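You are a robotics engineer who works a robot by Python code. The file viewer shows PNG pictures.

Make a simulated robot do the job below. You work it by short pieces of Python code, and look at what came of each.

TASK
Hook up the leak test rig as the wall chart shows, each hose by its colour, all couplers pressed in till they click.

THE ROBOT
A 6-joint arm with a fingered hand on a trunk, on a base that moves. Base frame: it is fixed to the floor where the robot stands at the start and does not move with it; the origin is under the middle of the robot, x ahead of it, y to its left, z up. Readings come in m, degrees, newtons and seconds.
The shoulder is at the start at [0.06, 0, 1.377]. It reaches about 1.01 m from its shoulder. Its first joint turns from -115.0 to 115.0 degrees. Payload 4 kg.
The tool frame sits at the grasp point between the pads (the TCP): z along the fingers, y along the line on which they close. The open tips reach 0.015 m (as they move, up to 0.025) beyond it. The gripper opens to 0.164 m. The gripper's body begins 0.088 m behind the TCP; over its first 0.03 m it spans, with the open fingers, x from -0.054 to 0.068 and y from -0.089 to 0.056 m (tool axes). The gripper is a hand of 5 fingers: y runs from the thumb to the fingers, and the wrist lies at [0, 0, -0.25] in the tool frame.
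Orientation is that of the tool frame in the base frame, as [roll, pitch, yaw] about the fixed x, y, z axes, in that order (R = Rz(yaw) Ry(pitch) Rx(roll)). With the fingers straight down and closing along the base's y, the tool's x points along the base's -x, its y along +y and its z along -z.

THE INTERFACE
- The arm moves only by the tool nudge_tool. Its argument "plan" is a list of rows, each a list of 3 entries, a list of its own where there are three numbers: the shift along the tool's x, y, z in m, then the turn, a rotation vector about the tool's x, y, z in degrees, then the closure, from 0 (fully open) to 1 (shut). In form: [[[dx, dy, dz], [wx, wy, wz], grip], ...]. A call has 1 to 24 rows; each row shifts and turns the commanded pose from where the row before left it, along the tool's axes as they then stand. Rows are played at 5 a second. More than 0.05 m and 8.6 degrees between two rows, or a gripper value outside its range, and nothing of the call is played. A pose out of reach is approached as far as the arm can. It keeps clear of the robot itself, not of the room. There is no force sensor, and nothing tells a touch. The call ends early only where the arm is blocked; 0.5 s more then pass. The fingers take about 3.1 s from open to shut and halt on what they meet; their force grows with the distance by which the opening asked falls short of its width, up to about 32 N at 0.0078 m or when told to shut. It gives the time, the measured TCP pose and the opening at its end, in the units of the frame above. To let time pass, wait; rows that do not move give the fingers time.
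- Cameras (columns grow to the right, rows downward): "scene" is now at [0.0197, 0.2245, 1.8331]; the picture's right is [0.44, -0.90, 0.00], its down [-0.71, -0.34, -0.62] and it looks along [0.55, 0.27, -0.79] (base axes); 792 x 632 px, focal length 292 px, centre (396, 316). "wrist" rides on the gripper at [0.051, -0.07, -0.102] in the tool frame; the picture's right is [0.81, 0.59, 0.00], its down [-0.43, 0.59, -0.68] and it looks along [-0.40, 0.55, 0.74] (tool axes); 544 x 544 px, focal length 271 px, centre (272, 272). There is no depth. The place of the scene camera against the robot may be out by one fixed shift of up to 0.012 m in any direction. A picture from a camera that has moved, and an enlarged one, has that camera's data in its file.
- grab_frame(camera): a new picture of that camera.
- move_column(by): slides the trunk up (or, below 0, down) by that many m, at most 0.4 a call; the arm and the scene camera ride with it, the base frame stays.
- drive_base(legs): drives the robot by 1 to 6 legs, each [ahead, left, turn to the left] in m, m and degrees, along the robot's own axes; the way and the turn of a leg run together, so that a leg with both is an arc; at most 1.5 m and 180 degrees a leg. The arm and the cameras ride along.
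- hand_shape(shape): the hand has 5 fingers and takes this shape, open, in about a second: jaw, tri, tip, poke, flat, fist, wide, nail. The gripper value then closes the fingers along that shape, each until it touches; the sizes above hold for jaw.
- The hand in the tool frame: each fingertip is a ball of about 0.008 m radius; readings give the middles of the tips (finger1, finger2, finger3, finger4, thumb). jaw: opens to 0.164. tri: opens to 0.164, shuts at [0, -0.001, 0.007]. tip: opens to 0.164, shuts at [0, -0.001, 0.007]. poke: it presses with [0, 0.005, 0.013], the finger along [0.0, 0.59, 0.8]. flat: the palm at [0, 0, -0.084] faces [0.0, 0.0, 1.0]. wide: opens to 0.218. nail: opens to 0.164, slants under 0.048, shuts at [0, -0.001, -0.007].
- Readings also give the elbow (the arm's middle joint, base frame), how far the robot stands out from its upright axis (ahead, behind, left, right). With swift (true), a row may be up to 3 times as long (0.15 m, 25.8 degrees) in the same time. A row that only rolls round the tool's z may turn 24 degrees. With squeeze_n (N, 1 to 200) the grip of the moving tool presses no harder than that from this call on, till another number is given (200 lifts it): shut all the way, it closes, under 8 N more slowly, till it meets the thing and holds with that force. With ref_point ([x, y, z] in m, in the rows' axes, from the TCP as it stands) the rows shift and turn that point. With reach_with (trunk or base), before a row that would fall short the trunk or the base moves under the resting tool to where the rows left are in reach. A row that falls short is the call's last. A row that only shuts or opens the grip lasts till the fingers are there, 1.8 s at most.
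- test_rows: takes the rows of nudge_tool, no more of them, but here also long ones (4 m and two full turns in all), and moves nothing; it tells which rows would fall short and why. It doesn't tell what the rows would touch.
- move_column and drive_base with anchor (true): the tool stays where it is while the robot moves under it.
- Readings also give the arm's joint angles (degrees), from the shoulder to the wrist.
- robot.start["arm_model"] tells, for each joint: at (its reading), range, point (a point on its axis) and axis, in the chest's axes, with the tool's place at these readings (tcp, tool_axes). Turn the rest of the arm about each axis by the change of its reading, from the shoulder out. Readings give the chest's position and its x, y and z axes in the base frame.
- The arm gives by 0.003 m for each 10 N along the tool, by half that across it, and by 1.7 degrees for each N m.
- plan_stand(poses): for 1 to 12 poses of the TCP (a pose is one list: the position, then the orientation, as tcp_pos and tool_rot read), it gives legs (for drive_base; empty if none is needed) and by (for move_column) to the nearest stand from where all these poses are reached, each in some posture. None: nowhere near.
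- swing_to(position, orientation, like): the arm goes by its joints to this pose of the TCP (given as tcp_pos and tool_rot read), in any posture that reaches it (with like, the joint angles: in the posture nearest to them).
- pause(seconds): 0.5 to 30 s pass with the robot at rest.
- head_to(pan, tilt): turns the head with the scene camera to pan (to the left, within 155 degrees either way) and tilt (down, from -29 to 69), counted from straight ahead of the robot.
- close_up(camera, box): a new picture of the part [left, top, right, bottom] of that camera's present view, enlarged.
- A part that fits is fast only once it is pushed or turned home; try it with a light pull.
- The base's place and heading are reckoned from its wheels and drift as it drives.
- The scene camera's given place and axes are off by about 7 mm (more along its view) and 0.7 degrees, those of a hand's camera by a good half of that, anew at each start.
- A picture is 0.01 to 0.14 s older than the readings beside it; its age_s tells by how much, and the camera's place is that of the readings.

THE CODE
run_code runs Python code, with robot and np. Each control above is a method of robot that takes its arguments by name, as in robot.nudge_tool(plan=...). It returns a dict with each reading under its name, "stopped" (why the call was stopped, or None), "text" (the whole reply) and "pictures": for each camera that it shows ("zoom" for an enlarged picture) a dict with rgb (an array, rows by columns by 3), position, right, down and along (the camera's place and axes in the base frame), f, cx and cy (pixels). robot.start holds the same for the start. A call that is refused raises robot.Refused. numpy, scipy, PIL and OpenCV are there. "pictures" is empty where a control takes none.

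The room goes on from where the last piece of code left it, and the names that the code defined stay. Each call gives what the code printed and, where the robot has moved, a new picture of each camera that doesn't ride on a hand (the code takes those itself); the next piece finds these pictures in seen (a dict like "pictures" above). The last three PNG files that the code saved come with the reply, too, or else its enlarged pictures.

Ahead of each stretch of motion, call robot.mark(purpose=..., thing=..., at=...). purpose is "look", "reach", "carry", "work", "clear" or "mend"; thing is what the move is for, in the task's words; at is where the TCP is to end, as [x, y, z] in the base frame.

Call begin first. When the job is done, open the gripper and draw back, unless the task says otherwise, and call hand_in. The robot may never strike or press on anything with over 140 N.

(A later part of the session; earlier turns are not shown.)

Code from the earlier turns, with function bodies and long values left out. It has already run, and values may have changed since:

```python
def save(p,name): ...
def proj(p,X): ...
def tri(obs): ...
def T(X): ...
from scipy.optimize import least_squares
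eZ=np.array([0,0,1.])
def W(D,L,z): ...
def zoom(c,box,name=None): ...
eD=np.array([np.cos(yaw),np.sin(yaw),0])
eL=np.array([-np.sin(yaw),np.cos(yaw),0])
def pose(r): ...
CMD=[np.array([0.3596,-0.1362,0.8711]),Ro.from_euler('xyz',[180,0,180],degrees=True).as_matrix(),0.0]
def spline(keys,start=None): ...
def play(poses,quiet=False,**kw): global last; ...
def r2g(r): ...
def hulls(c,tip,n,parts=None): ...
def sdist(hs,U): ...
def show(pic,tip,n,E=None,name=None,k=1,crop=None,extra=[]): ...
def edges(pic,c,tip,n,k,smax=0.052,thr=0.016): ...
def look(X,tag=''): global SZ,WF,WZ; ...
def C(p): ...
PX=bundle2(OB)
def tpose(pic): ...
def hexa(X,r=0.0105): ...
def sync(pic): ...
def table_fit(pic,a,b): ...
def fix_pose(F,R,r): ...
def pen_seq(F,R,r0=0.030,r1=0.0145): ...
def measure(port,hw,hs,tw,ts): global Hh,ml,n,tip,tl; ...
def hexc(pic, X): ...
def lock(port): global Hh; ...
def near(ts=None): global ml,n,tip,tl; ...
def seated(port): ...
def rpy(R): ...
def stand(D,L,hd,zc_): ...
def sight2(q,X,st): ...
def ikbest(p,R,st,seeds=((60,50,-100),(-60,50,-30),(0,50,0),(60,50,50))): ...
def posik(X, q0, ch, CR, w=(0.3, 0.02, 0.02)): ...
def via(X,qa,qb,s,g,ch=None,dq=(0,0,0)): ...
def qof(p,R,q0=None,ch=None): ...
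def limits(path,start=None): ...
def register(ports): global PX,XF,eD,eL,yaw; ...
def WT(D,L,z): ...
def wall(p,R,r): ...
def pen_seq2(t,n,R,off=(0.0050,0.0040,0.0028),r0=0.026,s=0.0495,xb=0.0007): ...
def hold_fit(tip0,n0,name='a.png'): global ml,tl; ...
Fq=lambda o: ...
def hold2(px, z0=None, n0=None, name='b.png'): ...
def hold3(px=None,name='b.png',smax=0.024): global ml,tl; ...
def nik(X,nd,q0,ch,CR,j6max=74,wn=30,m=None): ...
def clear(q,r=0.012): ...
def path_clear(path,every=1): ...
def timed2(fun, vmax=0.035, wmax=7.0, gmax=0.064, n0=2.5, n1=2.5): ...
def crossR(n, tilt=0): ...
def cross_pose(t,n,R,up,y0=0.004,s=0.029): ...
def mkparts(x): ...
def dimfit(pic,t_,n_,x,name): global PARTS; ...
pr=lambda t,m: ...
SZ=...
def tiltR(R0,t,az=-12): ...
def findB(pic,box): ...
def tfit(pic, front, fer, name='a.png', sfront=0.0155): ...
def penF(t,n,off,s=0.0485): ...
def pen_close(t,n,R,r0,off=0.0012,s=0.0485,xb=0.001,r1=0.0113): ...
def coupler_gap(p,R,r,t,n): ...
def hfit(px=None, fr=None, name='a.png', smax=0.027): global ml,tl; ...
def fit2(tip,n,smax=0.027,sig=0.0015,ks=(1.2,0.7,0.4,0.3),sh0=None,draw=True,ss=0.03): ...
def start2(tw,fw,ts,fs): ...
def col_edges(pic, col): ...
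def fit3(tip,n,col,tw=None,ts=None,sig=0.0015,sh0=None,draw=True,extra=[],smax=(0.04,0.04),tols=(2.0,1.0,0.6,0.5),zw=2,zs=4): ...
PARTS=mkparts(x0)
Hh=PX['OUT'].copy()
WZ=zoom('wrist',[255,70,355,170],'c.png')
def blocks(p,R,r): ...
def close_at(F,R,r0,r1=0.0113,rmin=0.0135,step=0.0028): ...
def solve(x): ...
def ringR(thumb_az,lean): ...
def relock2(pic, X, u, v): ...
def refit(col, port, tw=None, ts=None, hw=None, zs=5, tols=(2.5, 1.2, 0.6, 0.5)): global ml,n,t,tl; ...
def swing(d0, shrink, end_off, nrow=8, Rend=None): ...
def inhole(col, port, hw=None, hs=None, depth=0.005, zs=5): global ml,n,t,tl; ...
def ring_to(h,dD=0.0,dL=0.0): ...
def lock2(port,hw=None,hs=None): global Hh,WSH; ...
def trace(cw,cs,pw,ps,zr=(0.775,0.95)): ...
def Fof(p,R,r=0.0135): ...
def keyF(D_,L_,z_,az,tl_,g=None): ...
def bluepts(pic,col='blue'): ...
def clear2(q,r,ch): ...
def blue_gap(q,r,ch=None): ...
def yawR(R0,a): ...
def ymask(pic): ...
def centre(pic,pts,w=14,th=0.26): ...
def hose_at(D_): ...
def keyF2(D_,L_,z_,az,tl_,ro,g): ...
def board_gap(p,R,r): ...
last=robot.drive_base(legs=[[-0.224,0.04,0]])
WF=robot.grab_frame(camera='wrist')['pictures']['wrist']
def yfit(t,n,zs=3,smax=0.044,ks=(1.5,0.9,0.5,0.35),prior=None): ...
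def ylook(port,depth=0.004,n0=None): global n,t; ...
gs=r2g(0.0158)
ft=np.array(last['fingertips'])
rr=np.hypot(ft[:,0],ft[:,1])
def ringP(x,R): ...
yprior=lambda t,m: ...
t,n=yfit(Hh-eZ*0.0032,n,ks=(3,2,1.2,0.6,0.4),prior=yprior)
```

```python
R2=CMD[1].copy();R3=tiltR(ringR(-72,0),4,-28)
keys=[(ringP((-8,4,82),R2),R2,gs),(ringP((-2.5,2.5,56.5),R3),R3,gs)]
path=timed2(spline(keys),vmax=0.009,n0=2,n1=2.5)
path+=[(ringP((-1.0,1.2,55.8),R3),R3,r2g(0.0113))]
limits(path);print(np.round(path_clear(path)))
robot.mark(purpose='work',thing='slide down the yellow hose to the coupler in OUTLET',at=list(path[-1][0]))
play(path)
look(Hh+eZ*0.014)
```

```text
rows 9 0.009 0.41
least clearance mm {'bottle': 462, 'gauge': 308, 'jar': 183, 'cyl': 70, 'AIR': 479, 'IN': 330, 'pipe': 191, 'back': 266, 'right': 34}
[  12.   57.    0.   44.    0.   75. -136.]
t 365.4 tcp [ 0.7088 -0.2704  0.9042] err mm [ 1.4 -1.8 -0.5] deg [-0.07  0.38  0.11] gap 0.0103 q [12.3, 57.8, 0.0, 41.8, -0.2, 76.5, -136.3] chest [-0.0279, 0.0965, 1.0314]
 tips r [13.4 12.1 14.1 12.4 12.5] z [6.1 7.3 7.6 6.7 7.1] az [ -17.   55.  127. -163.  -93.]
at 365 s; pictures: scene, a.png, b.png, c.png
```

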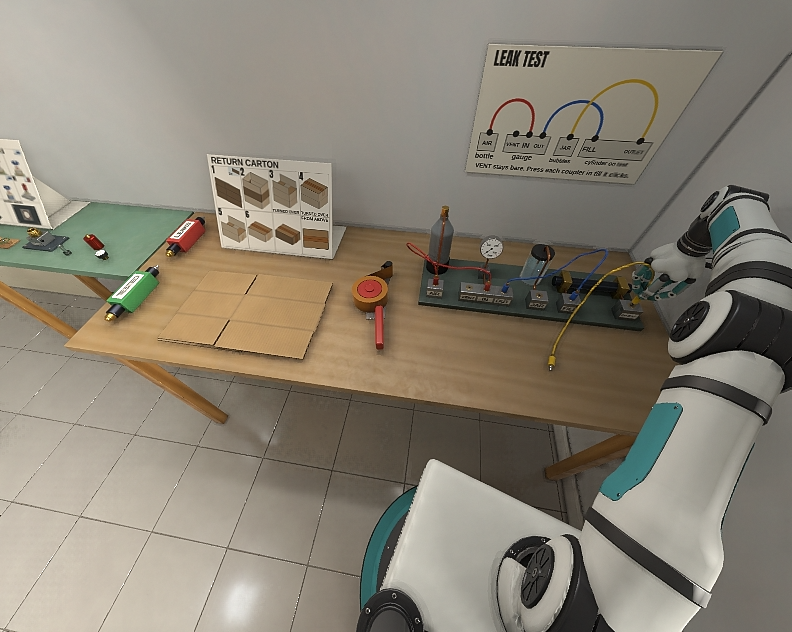

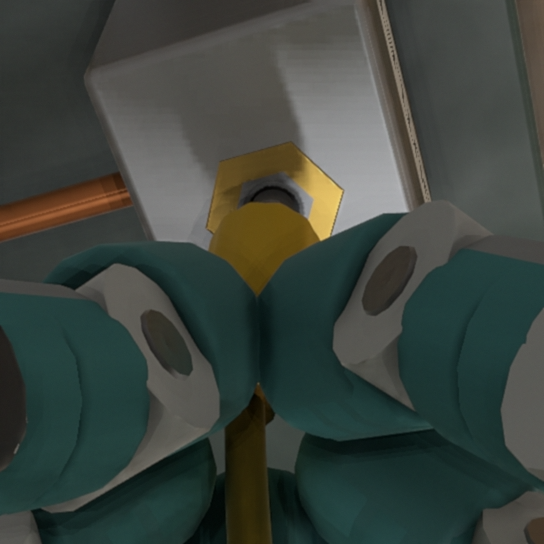

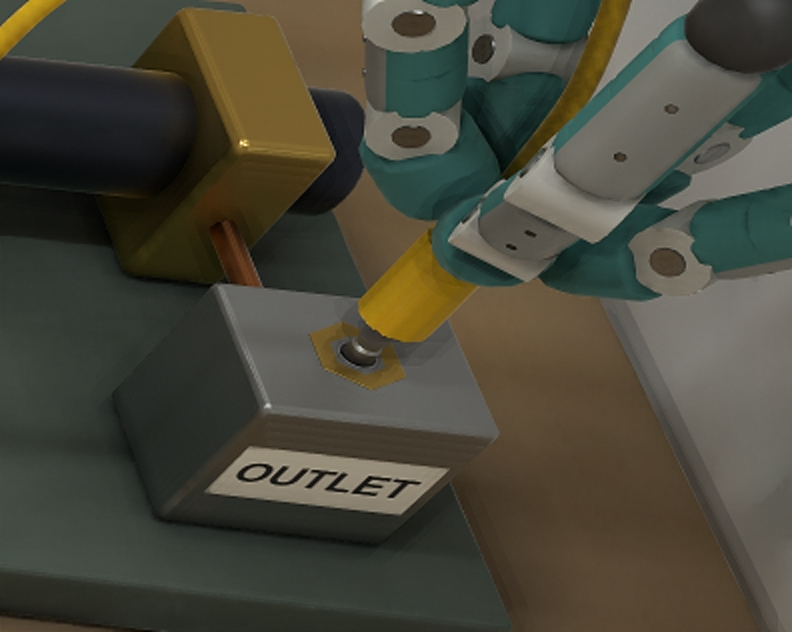

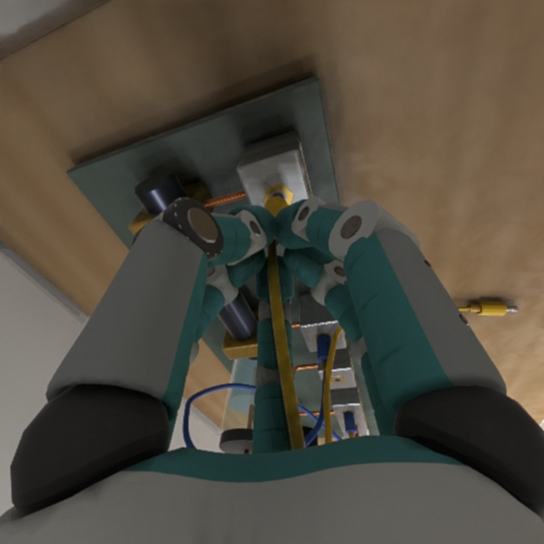

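```python
look(Hh+eZ*0.014);save(WZ,'c.png')
lock2('OUTLET',(274,206));sync(WZ)
t,n=yfit(Hh-eZ*0.0035,-eZ,ks=(3,2,1.2,0.6,0.4),prior=yprior,smax=0.036)
ring=CMD[0]+CMD[1]@np.mean(last['fingertips'],0)
print('ring-hole',T(ring-Hh)*1000,'ferrule end',T(t-n*0.052-Hh)*1000)
```

```text
[-0.  -0.2 -0. ] 64 [0.3 1.9 0.5] 48 
sync shift mm [1.3 0.1 0.4] cam-vs-reading [-0.1  1.9  0.9] [-0.17  0.26 -0.22]
tip-hole [ 0.3  0.1 -2.7] ball-hole [0.3 0.1 0.5] axis [-0.0065  0.0139 -0.9999] tilt 0.9 [51, 93]
ring-hole [ 0.4  1.6 55.8] ferrule end [ 0.6 -0.6 49.3]
at 365 s; pictures: c.png, a.png, b.png
```

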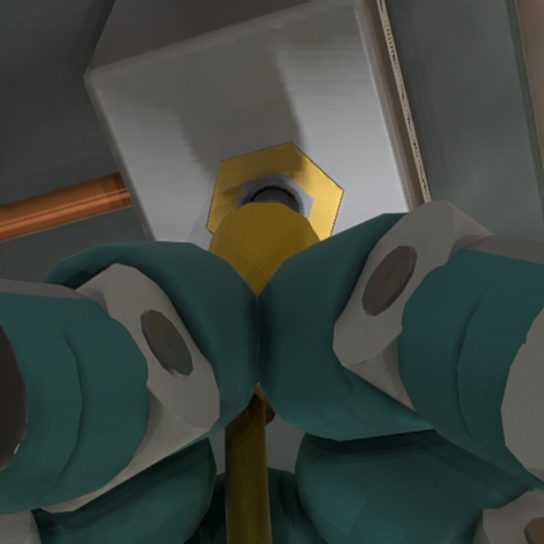

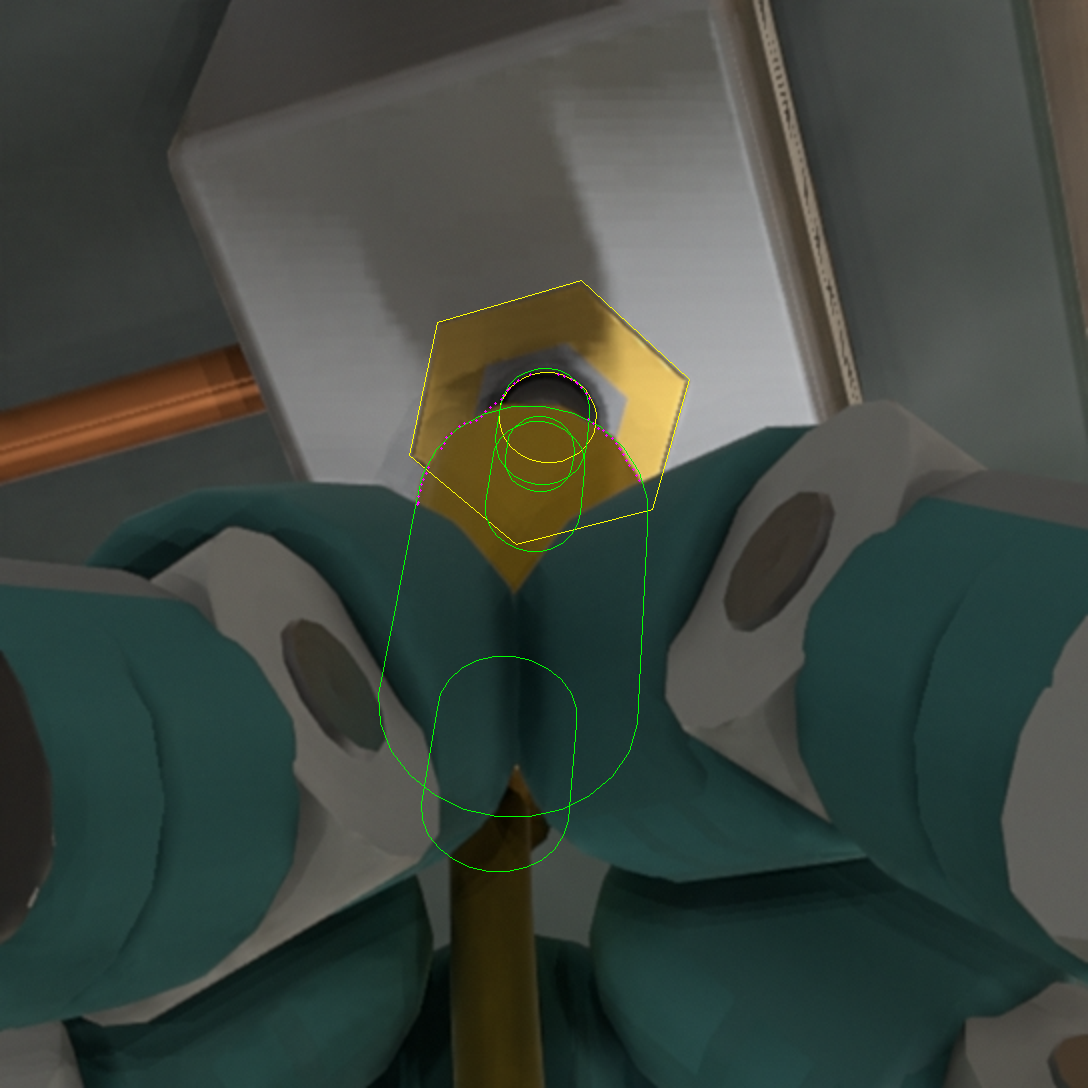

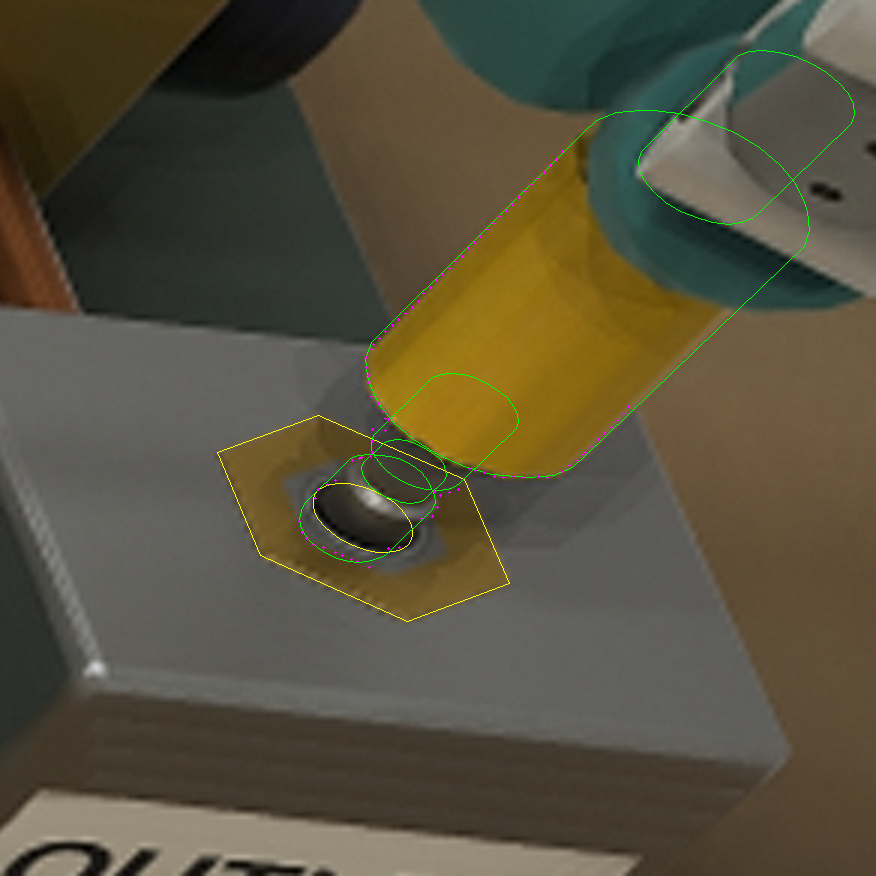

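```python
R=CMD[1]
path=[(ring_to(0.0552,0.0003,0.0006),R,1.0),(ring_to(0.0552,0.0003,0.0006),R,1.0)]
robot.mark(purpose='work',thing='yellow coupler into OUTLET',at=list(ring_to(0.046)))
tg=[ring_to(h,0.0003,0.0006) for h in (0.053,0.050,0.047,0.0455)]
play(path[:1]+[(x,R,1.0) for x in [path[0][0]]+tg],squeeze_n=20)
sv=[CMD[0].copy(),CMD[1].copy()]
look(Hh+eZ*0.014)
```

```text
t 366.9 tcp [ 0.7083 -0.2698  0.8996] err mm [-0.3 -0.3  4.8] deg [ 0.22  0.05 -0.19] gap 0.0 q [12.3, 58.0, 0.0, 42.5, -0.2, 75.4, -136.3] chest [-0.0299, 0.0971, 1.0314]
 tips r [8.  8.1 8.  9.2 8.7] z [12.  11.7 11.  10.5 10.7] az [ -20.   49.  128. -161.  -89.]
at 367 s; pictures: scene, a.png, b.png, c.png
```

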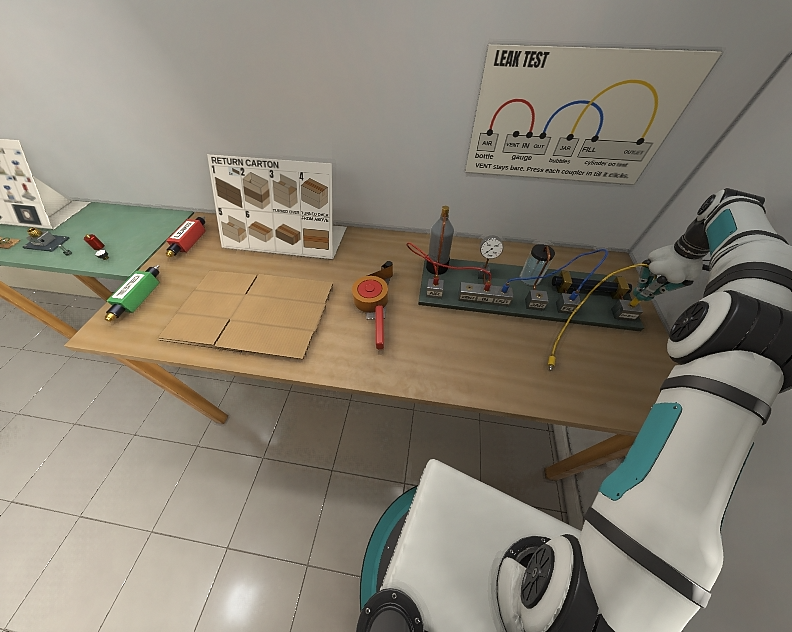

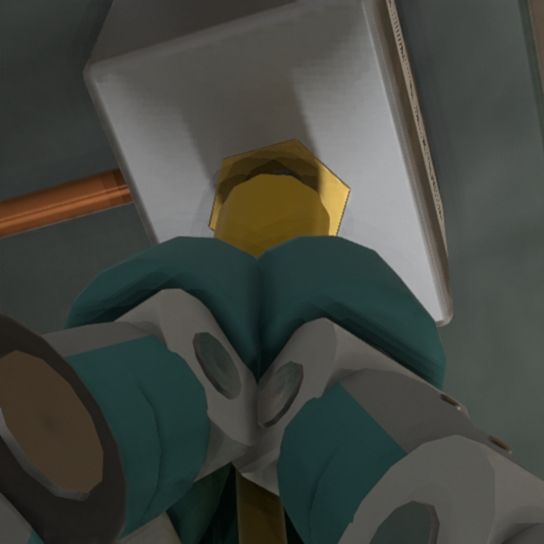

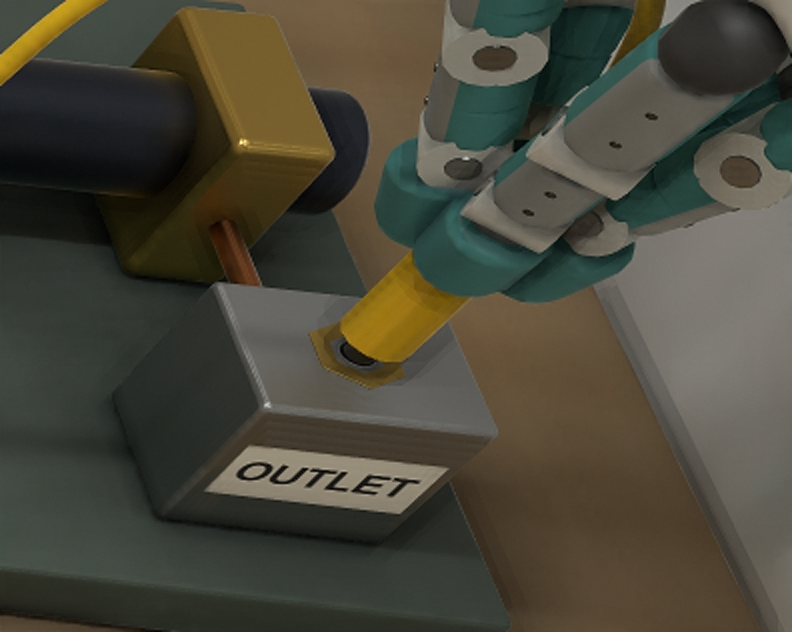

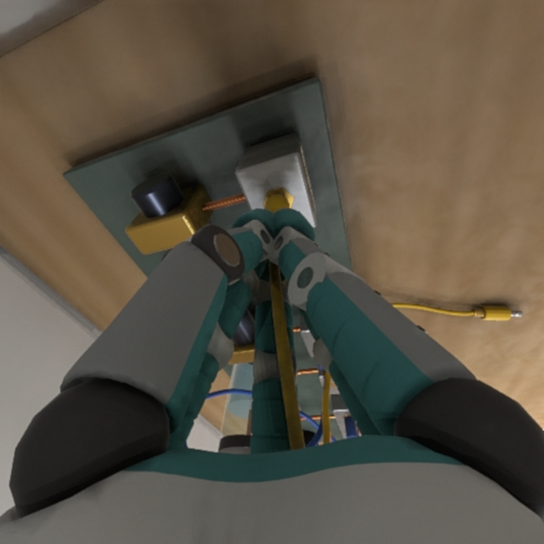

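```python
lock2('OUTLET',(279,204));sync(WZ)
t,n=yfit(Hh-eZ*0.010,-eZ,ks=(3,2,1.2,0.6,0.4),prior=yprior,smax=0.036)
ring=CMD[0]+CMD[1]@np.mean(last['fingertips'],0)
print('ring-hole',T(ring-Hh)*1000,'ferrule end',T(t-n*0.052-Hh)*1000,T(CMD[0]-sv[0])*1000)
```

```text
[ 0.1 -0.2 -0. ] 51 [-0.2  1.8  0.5] 50 
sync shift mm [0.3 1.2 4.5] cam-vs-reading [ 0.6  1.5 -0.3] [-0.05 -0.14  0.11]
tip-hole [ 3.3 -2.8 -9.4] ball-hole [ 2.8 -2.4 -6.3] axis [ 0.1544 -0.112  -0.9816] tilt 11.0 [55, 73]
ring-hole [ 1.   1.1 45.8] ferrule end [-4.8  3.1 41.6] [0.3 1.2 4.5]
at 367 s; pictures: a.png, b.png
```

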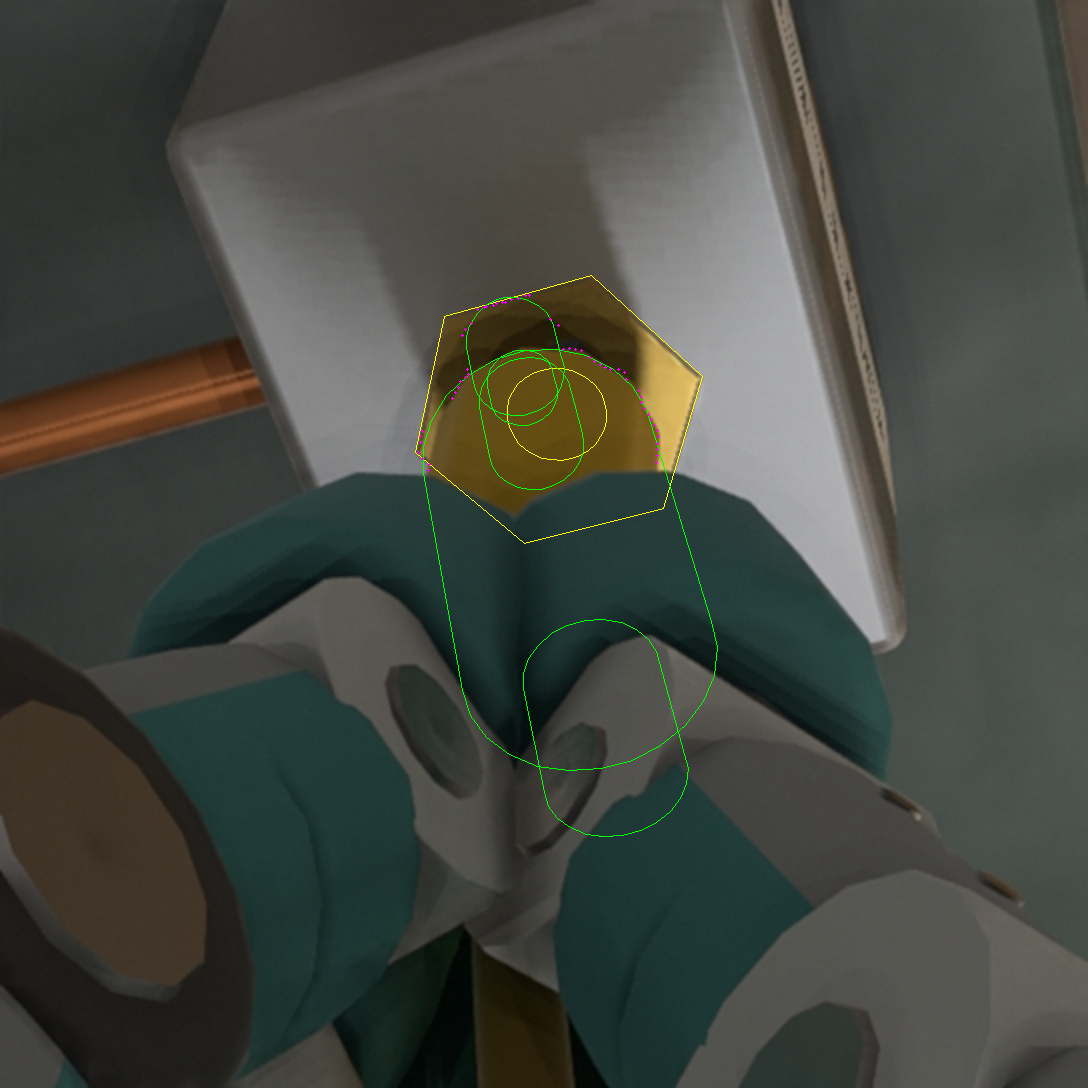

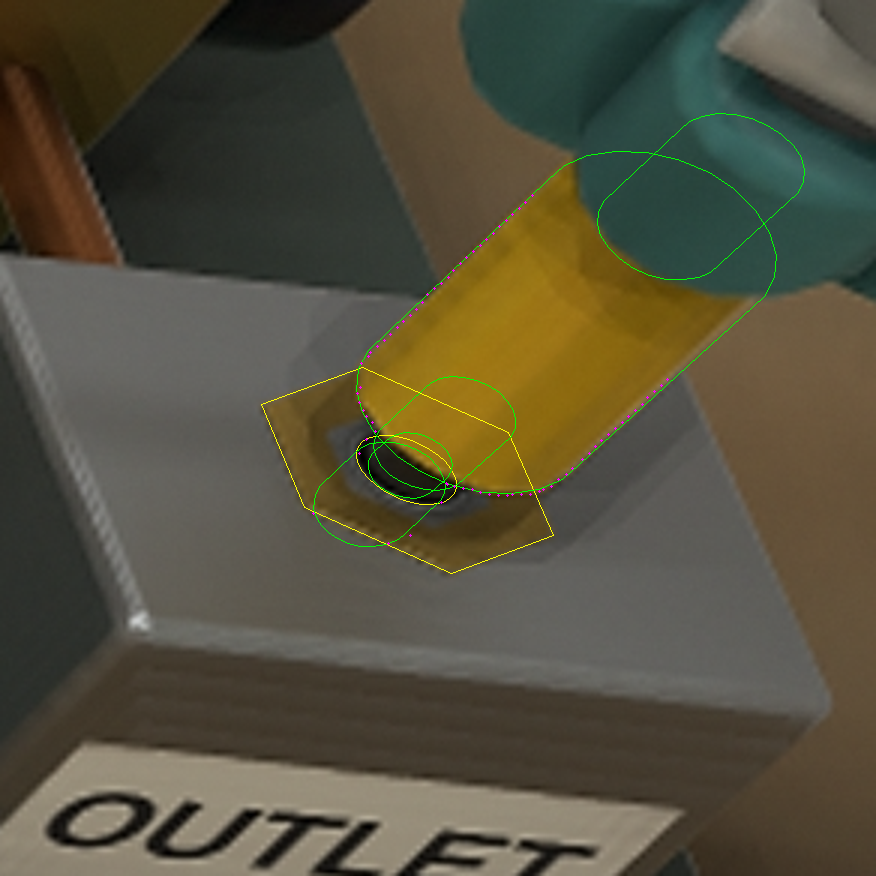

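```python
def yin(depth,zs=3):
    global PARTS,t,n,ring
    keep=PARTS;PARTS=keep[3:4]
    try:
        cs=[C(WZ),C(SZ)];x=np.array([0,0,depth*1000,0,0.])
        def un(x): m=-eZ+(eD*x[3]+eL*x[4])/57.3;m/=np.linalg.norm(m);return Hh+(eD*x[0]+eL*x[1])/1000+m*x[2]/1000,m
        for kmm in (1.6,1.0,0.6,0.4):
            t,n=un(x);sc=[c['f']/((t-c['position'])@c['along'])/1000 for c in cs]
            Es=[edges(p_,c,t,n,max(2,kmm*s_),0.037) for p_,c,s_ in zip((WZ,SZ),cs,sc)]
            x=least_squares(lambda x:np.r_[np.concatenate([sdist(hulls(c,*un(x),PARTS),E_)/s_/0.2 for c,E_,s_ in zip(cs,Es,sc) if len(E_)]),np.repeat(x[:2]/0.25,12),x[3:]/5],x,loss='soft_l1').x
    finally: PARTS=keep
    t,n=un(x);p,R=tpose(WZ);ring=p+R@np.mean(last['fingertips'],0)
    print('depth %.1f  offset %.1f %.1f  top leans D %.1f L %.1f deg'%(x[2],x[0],x[1],-x[3],-x[4]),[len(e) for e in Es],'ring-hole',T(ring-Hh)*1000)
    show(WZ,t,n,Es[0],'a.png',2,extra=[hexa(Hh)]);u,v=proj(cs[1],Hh+eZ*0.015).astype(int);w=440//zs;show(SZ,t,n,Es[1],'b.png',zs,(u-w,v-w,u+w,v+w),extra=[hexa(Hh)]);return x
x=yin(0.009)
```

```text
depth 10.2  offset 0.2 -0.0  top leans D 0.1 L -2.3 deg [57, 80] ring-hole [ 1.   1.1 45.8]
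at 367 s; pictures: a.png, b.png
```

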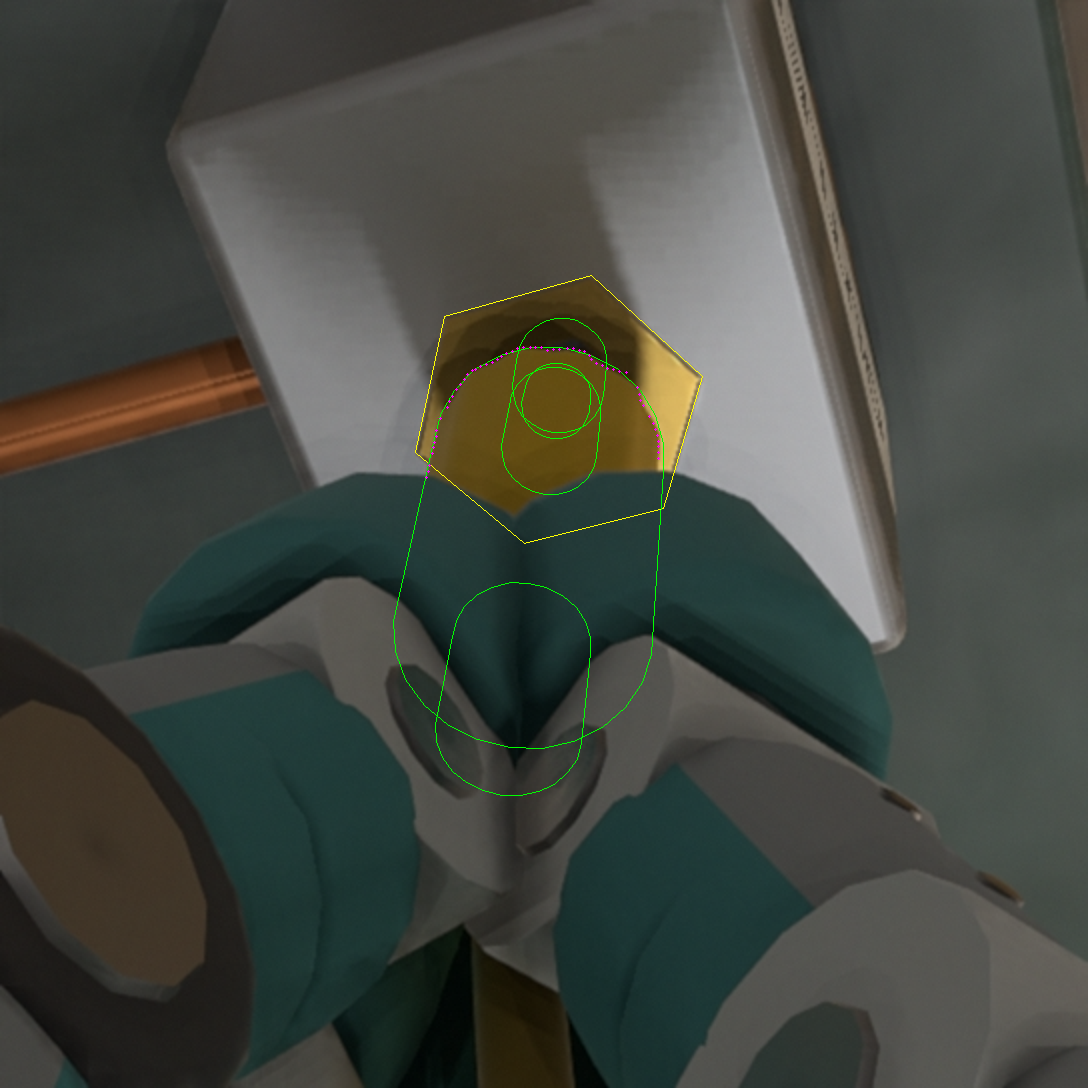

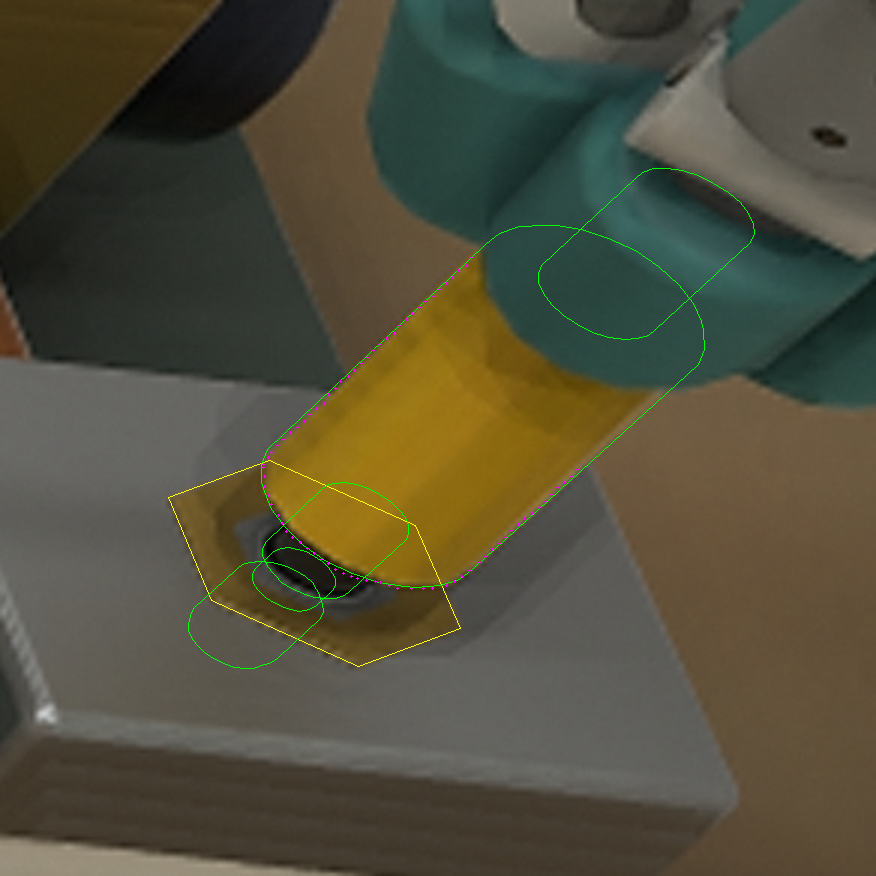

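```python
CMD[0],CMD[1]=sv[0].copy(),sv[1].copy();R=CMD[1];p0=CMD[0].copy()
path=[(p0+W(0,0.001,-0.0003),R,1.0),(p0+W(0,0.0015,-0.002),R,1.0),(p0+W(0,0.0015,-0.005),R,1.0),(p0+W(0,0.0015,-0.008),R,1.0),(p0+W(0,0.0015,-0.0095),R,1.0)]
robot.mark(purpose='work',thing='press yellow coupler home in OUTLET',at=list(path[-1][0]))
play(path)
sv=[CMD[0].copy(),CMD[1].copy()]
look(Hh+eZ*0.014)
```

```text
t 368.1 tcp [ 0.7092 -0.2683  0.8934] err mm [ 0.6 -0.4  8.1] deg [ 0.03 -0.24 -0.08] gap 0.0 q [12.2, 57.9, 0.0, 43.6, 0.0, 74.4, -136.3] chest [-0.0304, 0.0971, 1.0313]
 tips r [8.  8.1 8.  9.2 8.7] z [12.  11.7 11.  10.5 10.7] az [ -20.   49.  128. -161.  -89.]
at 368 s; pictures: scene, a.png, b.png, c.png
```

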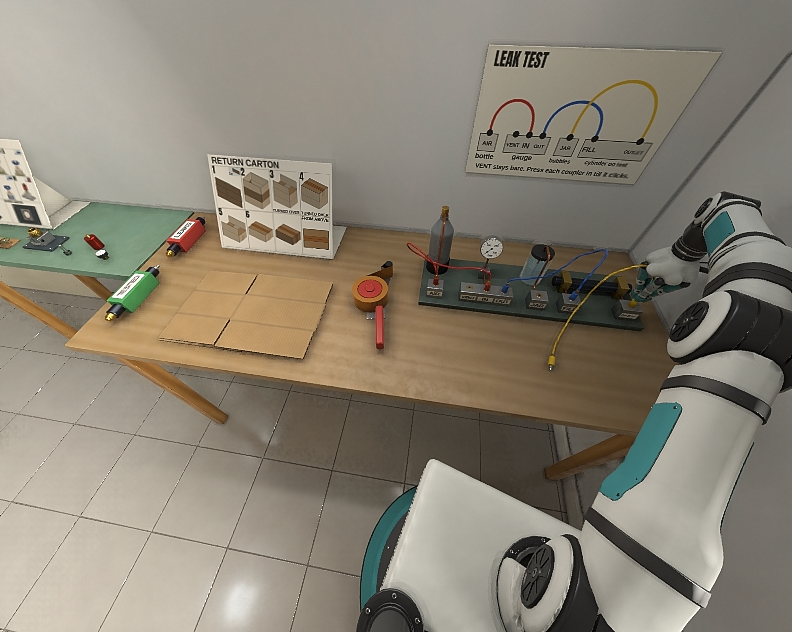

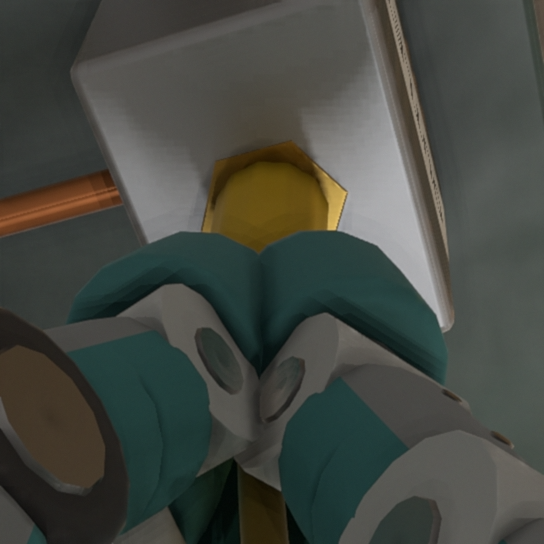

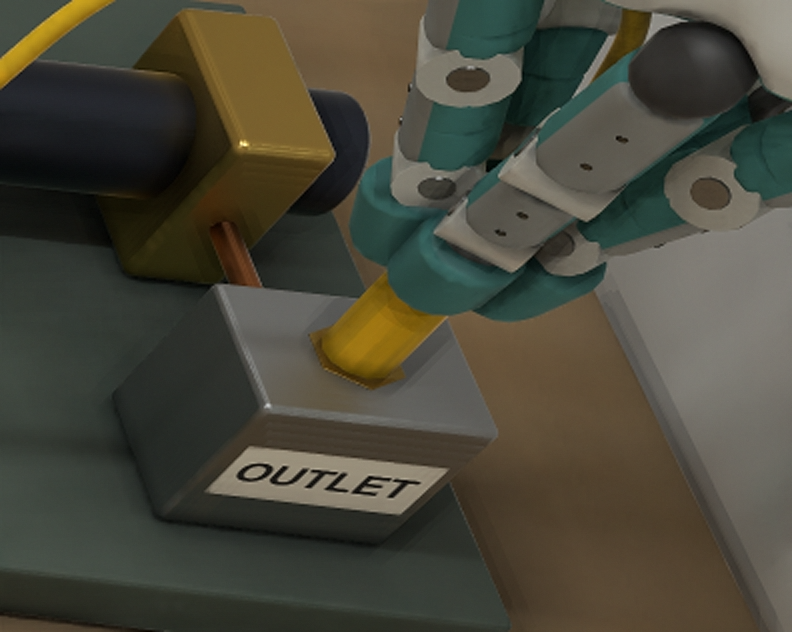

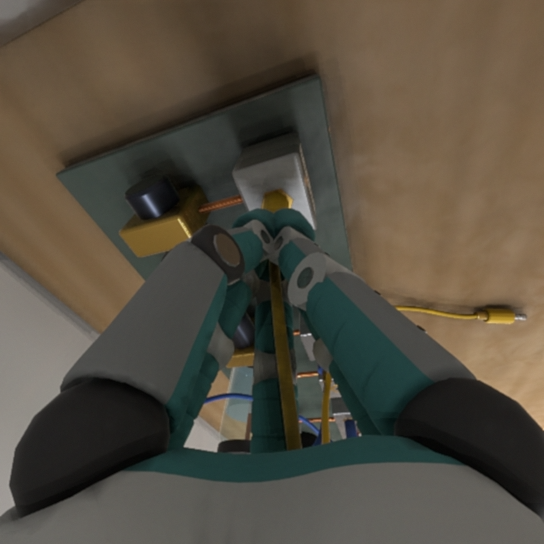

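```python
R=CMD[1];p0=CMD[0].copy()
path=[(p0+eZ*d_,R,1.0) for d_ in (0.0045,0.009,0.0118)]
robot.mark(purpose='work',thing='pull test, yellow coupler in OUTLET',at=list(path[-1][0]))
play(path)
sv=[CMD[0].copy(),CMD[1].copy()]
look(Hh+eZ*0.014);save(WZ,'c.png')
c=C(WZ);p0,R0=tpose(WZ);hw=proj(c,p0+R0@(CMD[1].T@(PX['OUTLET']-(pose(last)[0]+W(0.0004,0.0016,0)))));print(hw)
lock2('OUTLET',hw);x=yin(0.0155)
print(T(tpose(WZ)[0]-sv[0])*1000)
```

```text
t 369.0 tcp [ 0.7089 -0.267   0.8947] err mm [ 0.4  1.  -2.4] deg [-0.27 -0.14 -0.08] gap 0.0 q [12.3, 57.6, 0.0, 43.7, 0.1, 75.0, -136.4] chest [-0.0285, 0.0975, 1.0302]
 tips r [8.  8.1 8.  9.2 8.7] z [12.  11.7 11.  10.5 10.7] az [ -20.   49.  128. -161.  -89.]
[291.33644551 197.71417414]
[ 0.  -0.2 -0. ] 41 [-0.5  1.6  0.4] 39 
depth 16.3  offset 0.3 0.0  top leans D -8.0 L 5.7 deg [63, 62] ring-hole [-0.4  2.7 41.7]
[-1.   1.2 -2. ]
at 369 s; pictures: scene, c.png, a.png, b.png
```

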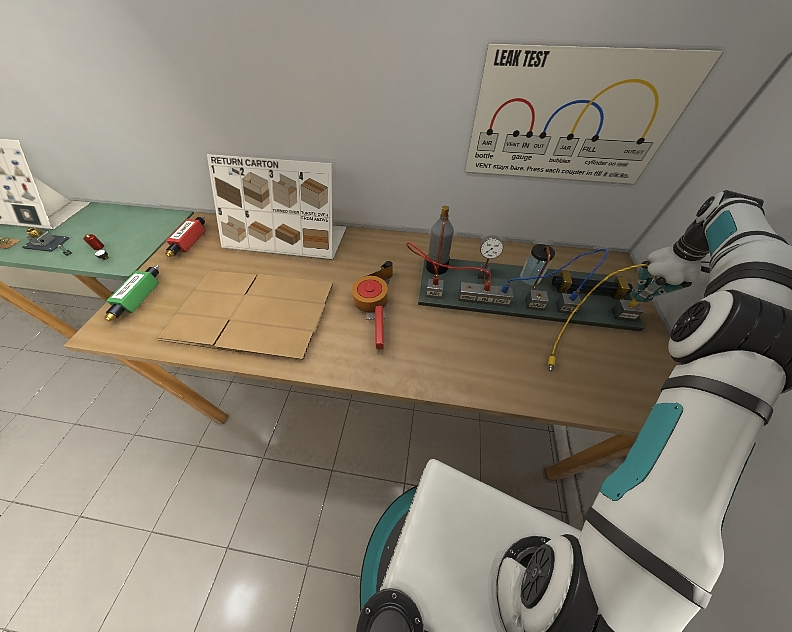

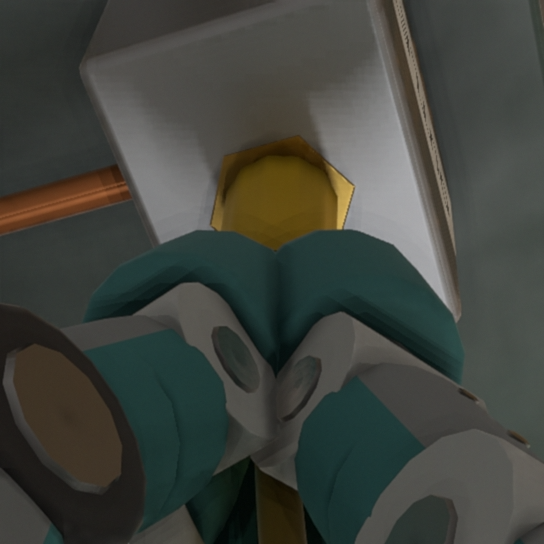

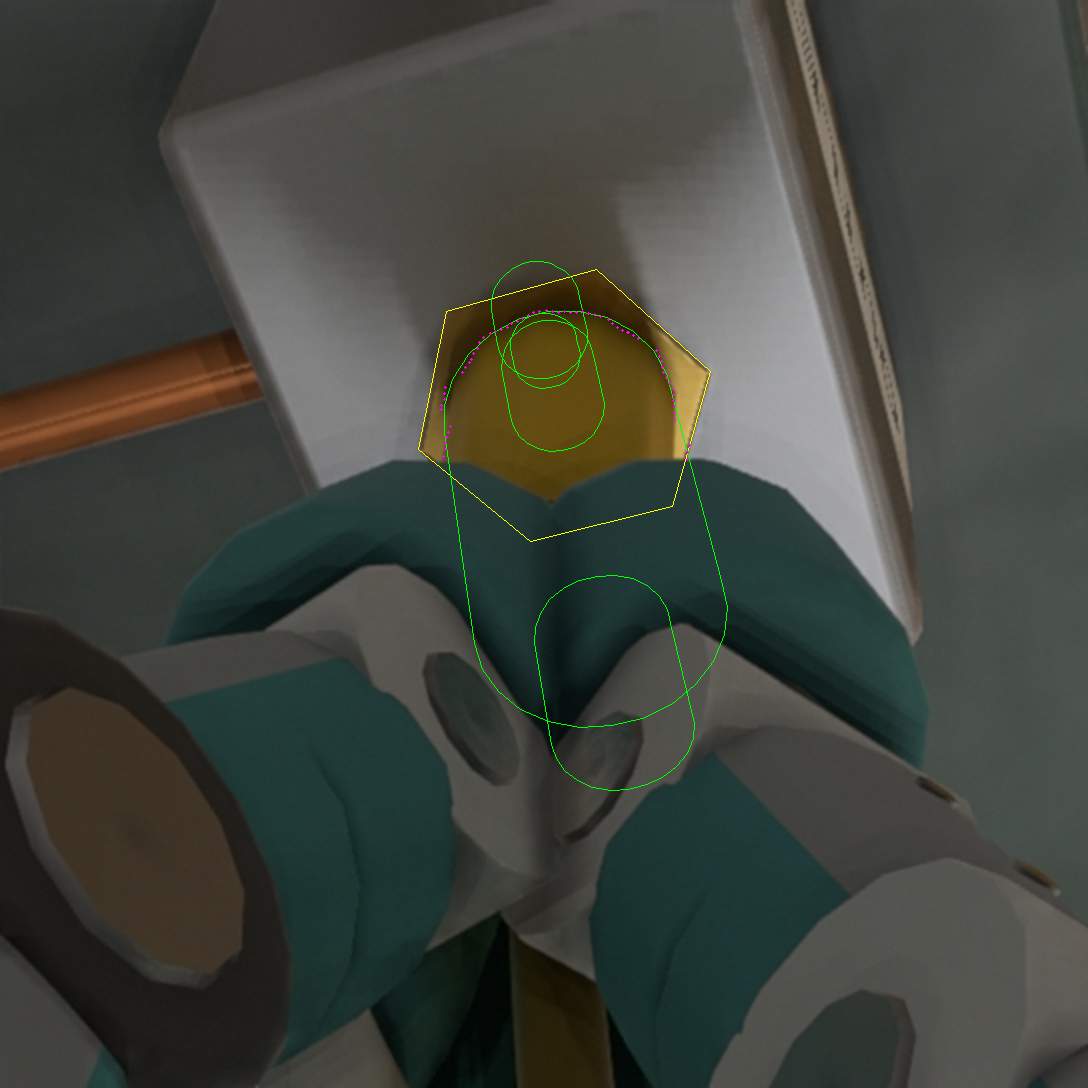

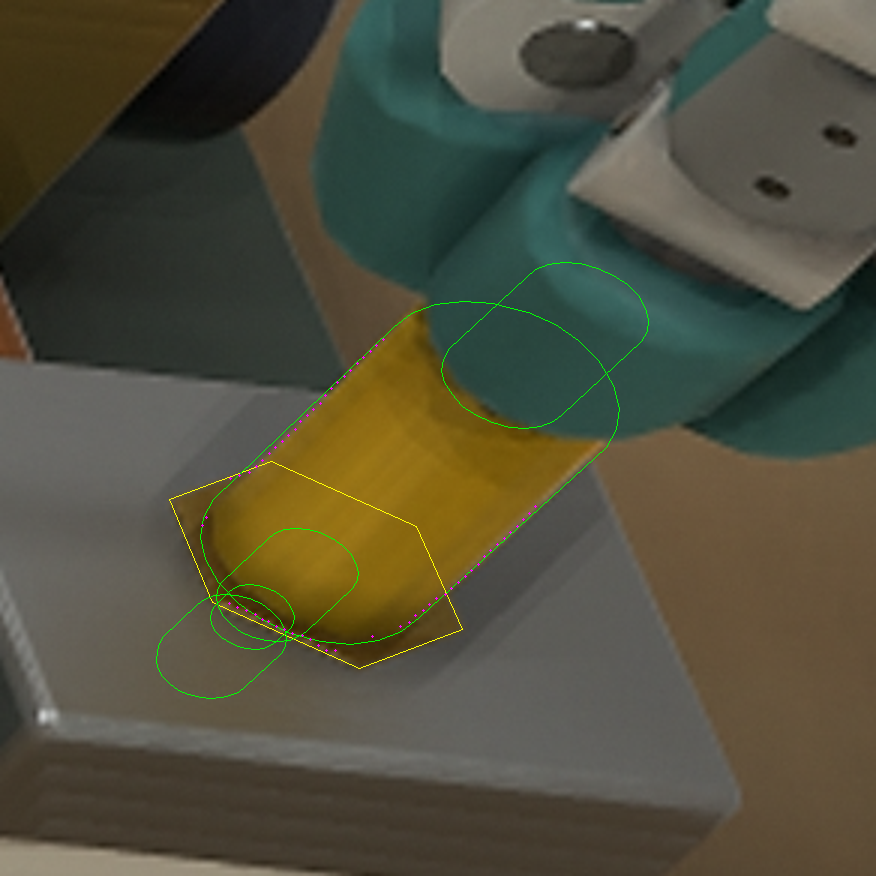

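```python
CMD[0],CMD[1]=sv[0].copy(),sv[1].copy()
zw=zoom('wrist',[384,235,544,395],'a.png')
S=robot.grab_frame(camera='scene')['pictures']['scene'];z2=zoom('scene',[520,245,680,373],'b.png');save(WF,'c.png')
```

```text
at 369 s; pictures: a.png, b.png, c.png
```

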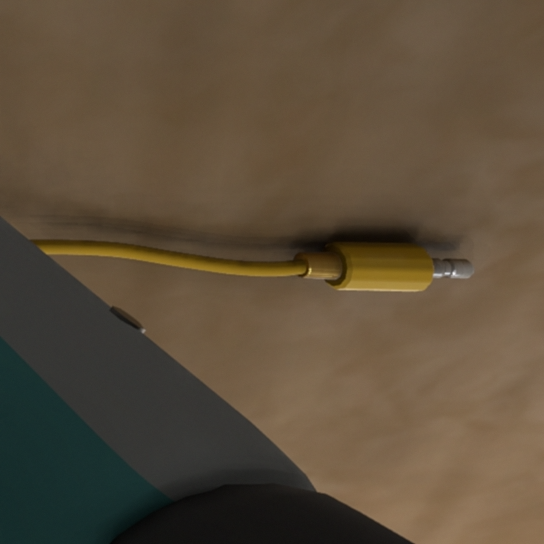

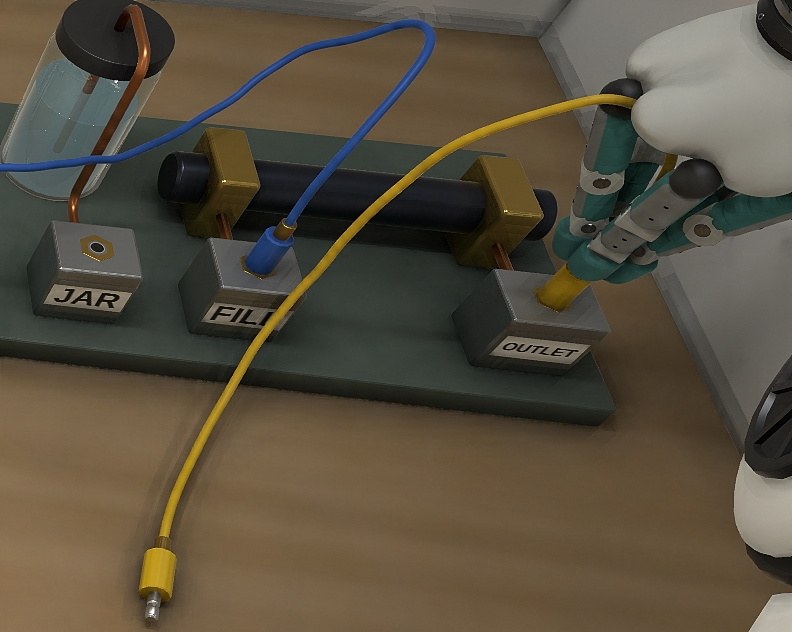

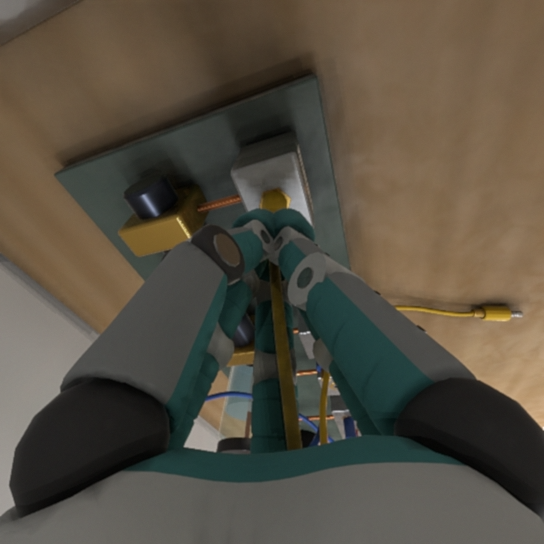

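```python
cw,cs=C(zw),C(z2)
Xt,e=tri([(cw,471,269),(cs,152,619)]);Xf,e2=tri([(cw,303,267),(cs,164,538)]);print(T(Xt),np.round(e,1).tolist(),T(Xf),np.round(e2,1).tolist())
pw=[(303,267),(270,269),(240,268),(210,265),(180,260),(150,255),(120,250),(90,247),(60,246),(35,247),(-30,255)]
PY=trace(cw,cs,pw,[(166,525),(173,500),(184,475),(196,450),(208,425),(222,400),(235,378)],zr=(0.775,0.9))
cw=C(WF);PY2=trace(cw,cs,[(340,345),(330,360),(326,375),(324,400),(323,425),(323,446),(325,500),(330,560)],[(262,338),(290,300),(320,268),(350,232),(385,198),(420,168),(460,142),(500,127)],zr=(0.8,1.0))
```

```text
[ 0.498  -0.0398  0.7886] [[-0.2, 0.1], [0.1, 0.1]] [ 0.5486 -0.0539  0.7894] [[-1.1, 0.8], [0.4, 0.7]]
(166, 525) [ 0.5572 -0.0558  0.79  ] 0.7
(173, 500) [ 0.574  -0.0621  0.7905] 0.6
(184, 475) [ 0.5923 -0.0712  0.79  ] 0.3
(196, 450) [ 0.6104 -0.0806  0.7905] 0.1
(208, 425) [ 0.6269 -0.0888  0.7935] 0.7
(222, 400) [ 0.642  -0.0969  0.799 ] 1.0
(235, 378) [ 0.654  -0.1034  0.8055] 7.0
(262, 338) [ 0.6701 -0.1128  0.8245] 30.1
(290, 300) [ 0.6838 -0.1218  0.844 ] 12.0
(320, 268) [ 0.6943 -0.1318  0.8615] 0.4
(350, 232) [ 0.7032 -0.1391  0.883 ] 0.0
(385, 198) [ 0.7068 -0.1456  0.9075] 0.0
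(420, 168) [ 0.7082 -0.1517  0.93  ] 0.4
(460, 142) [ 0.708  -0.1602  0.9505] 0.2
(500, 127) [ 0.7067 -0.1715  0.964 ] 0.3
at 369 s; pictures: none, as the robot has not moved
```

```python
R0=CMD[1].copy();p0=CMD[0].copy();g16=r2g(0.016);g27=r2g(0.027);g24=r2g(0.024)
pre=[(p0-eZ*0.001,R0,g16)]
keys=[(W(0.697,-0.259,0.935),tiltR(ringR(-70,0),6,-28),g16),(W(0.652,-0.228,0.972),tiltR(ringR(-64,0),6,-28),g16),(W(0.628,-0.212,1.0),tiltR(ringR(-64,0),5,-28),g27),(W(0.615,-0.205,1.035),tiltR(ringR(-80,0),6,-28),g27)]
path=timed2(spline(keys,start=pre[-1]),vmax=0.018,wmax=6,gmax=0.06,n0=2,n1=2.5);limits(path,start=pre[-1]);print(np.round(path_clear(path)))
robot.mark(purpose='clear',thing='yellow coupler in OUTLET',at=list(keys[-1][0]))
play([(p0,R0,g16)],squeeze_n=7)
if np.hypot(*np.array(last['fingertips'])[:,:2].T).mean()>0.0135: play(path)
WF=robot.grab_frame(camera='wrist')['pictures']['wrist'];save(WF,'c.png')
S=robot.grab_frame(camera='scene')['pictures']['scene'];z2=zoom('scene',[510,245,700,397],'b.png')
```

```text
rows 14 0.017 5.78
least clearance mm {'bottle': 432, 'gauge': 301, 'jar': 181, 'cyl': 64, 'AIR': 442, 'IN': 305, 'pipe': 188, 'back': 264, 'right': 35}
[  11.   27.    0.   74.   -0.   73. -127.]
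t 370.1 tcp [ 0.7087 -0.2679  0.8966] err mm [ 0.1  0.1 -0.5] deg [-0.27 -0.04 -0.09] gap 0.0164 q [12.3, 57.7, 0.0, 43.4, 0.1, 75.2, -136.4] chest [-0.0289, 0.0976, 1.0305]
 tips r [16.9 16.5 16.2 17.6 16.6] z [6.9 7.4 6.3 6.2 6.7] az [ -20.   52.  128. -160.  -89.]
t 373.3 tcp [ 0.6147 -0.2058  1.0354] err mm [-0.3 -0.8  0.4] deg [-0.09 -0.07  0.11] gap 0.0373 q [11.4, 27.5, 0.0, 73.7, 0.1, 72.7, -127.6] chest [-0.0295, 0.0966, 1.0307]
 tips r [27.1 27.7 27.4 26.  26.4] z [7.4 6.2 5.8 6.3 6.8] az [ -17.   53.  125. -162.  -89.]
at 373 s; pictures: scene, c.png, b.png
```

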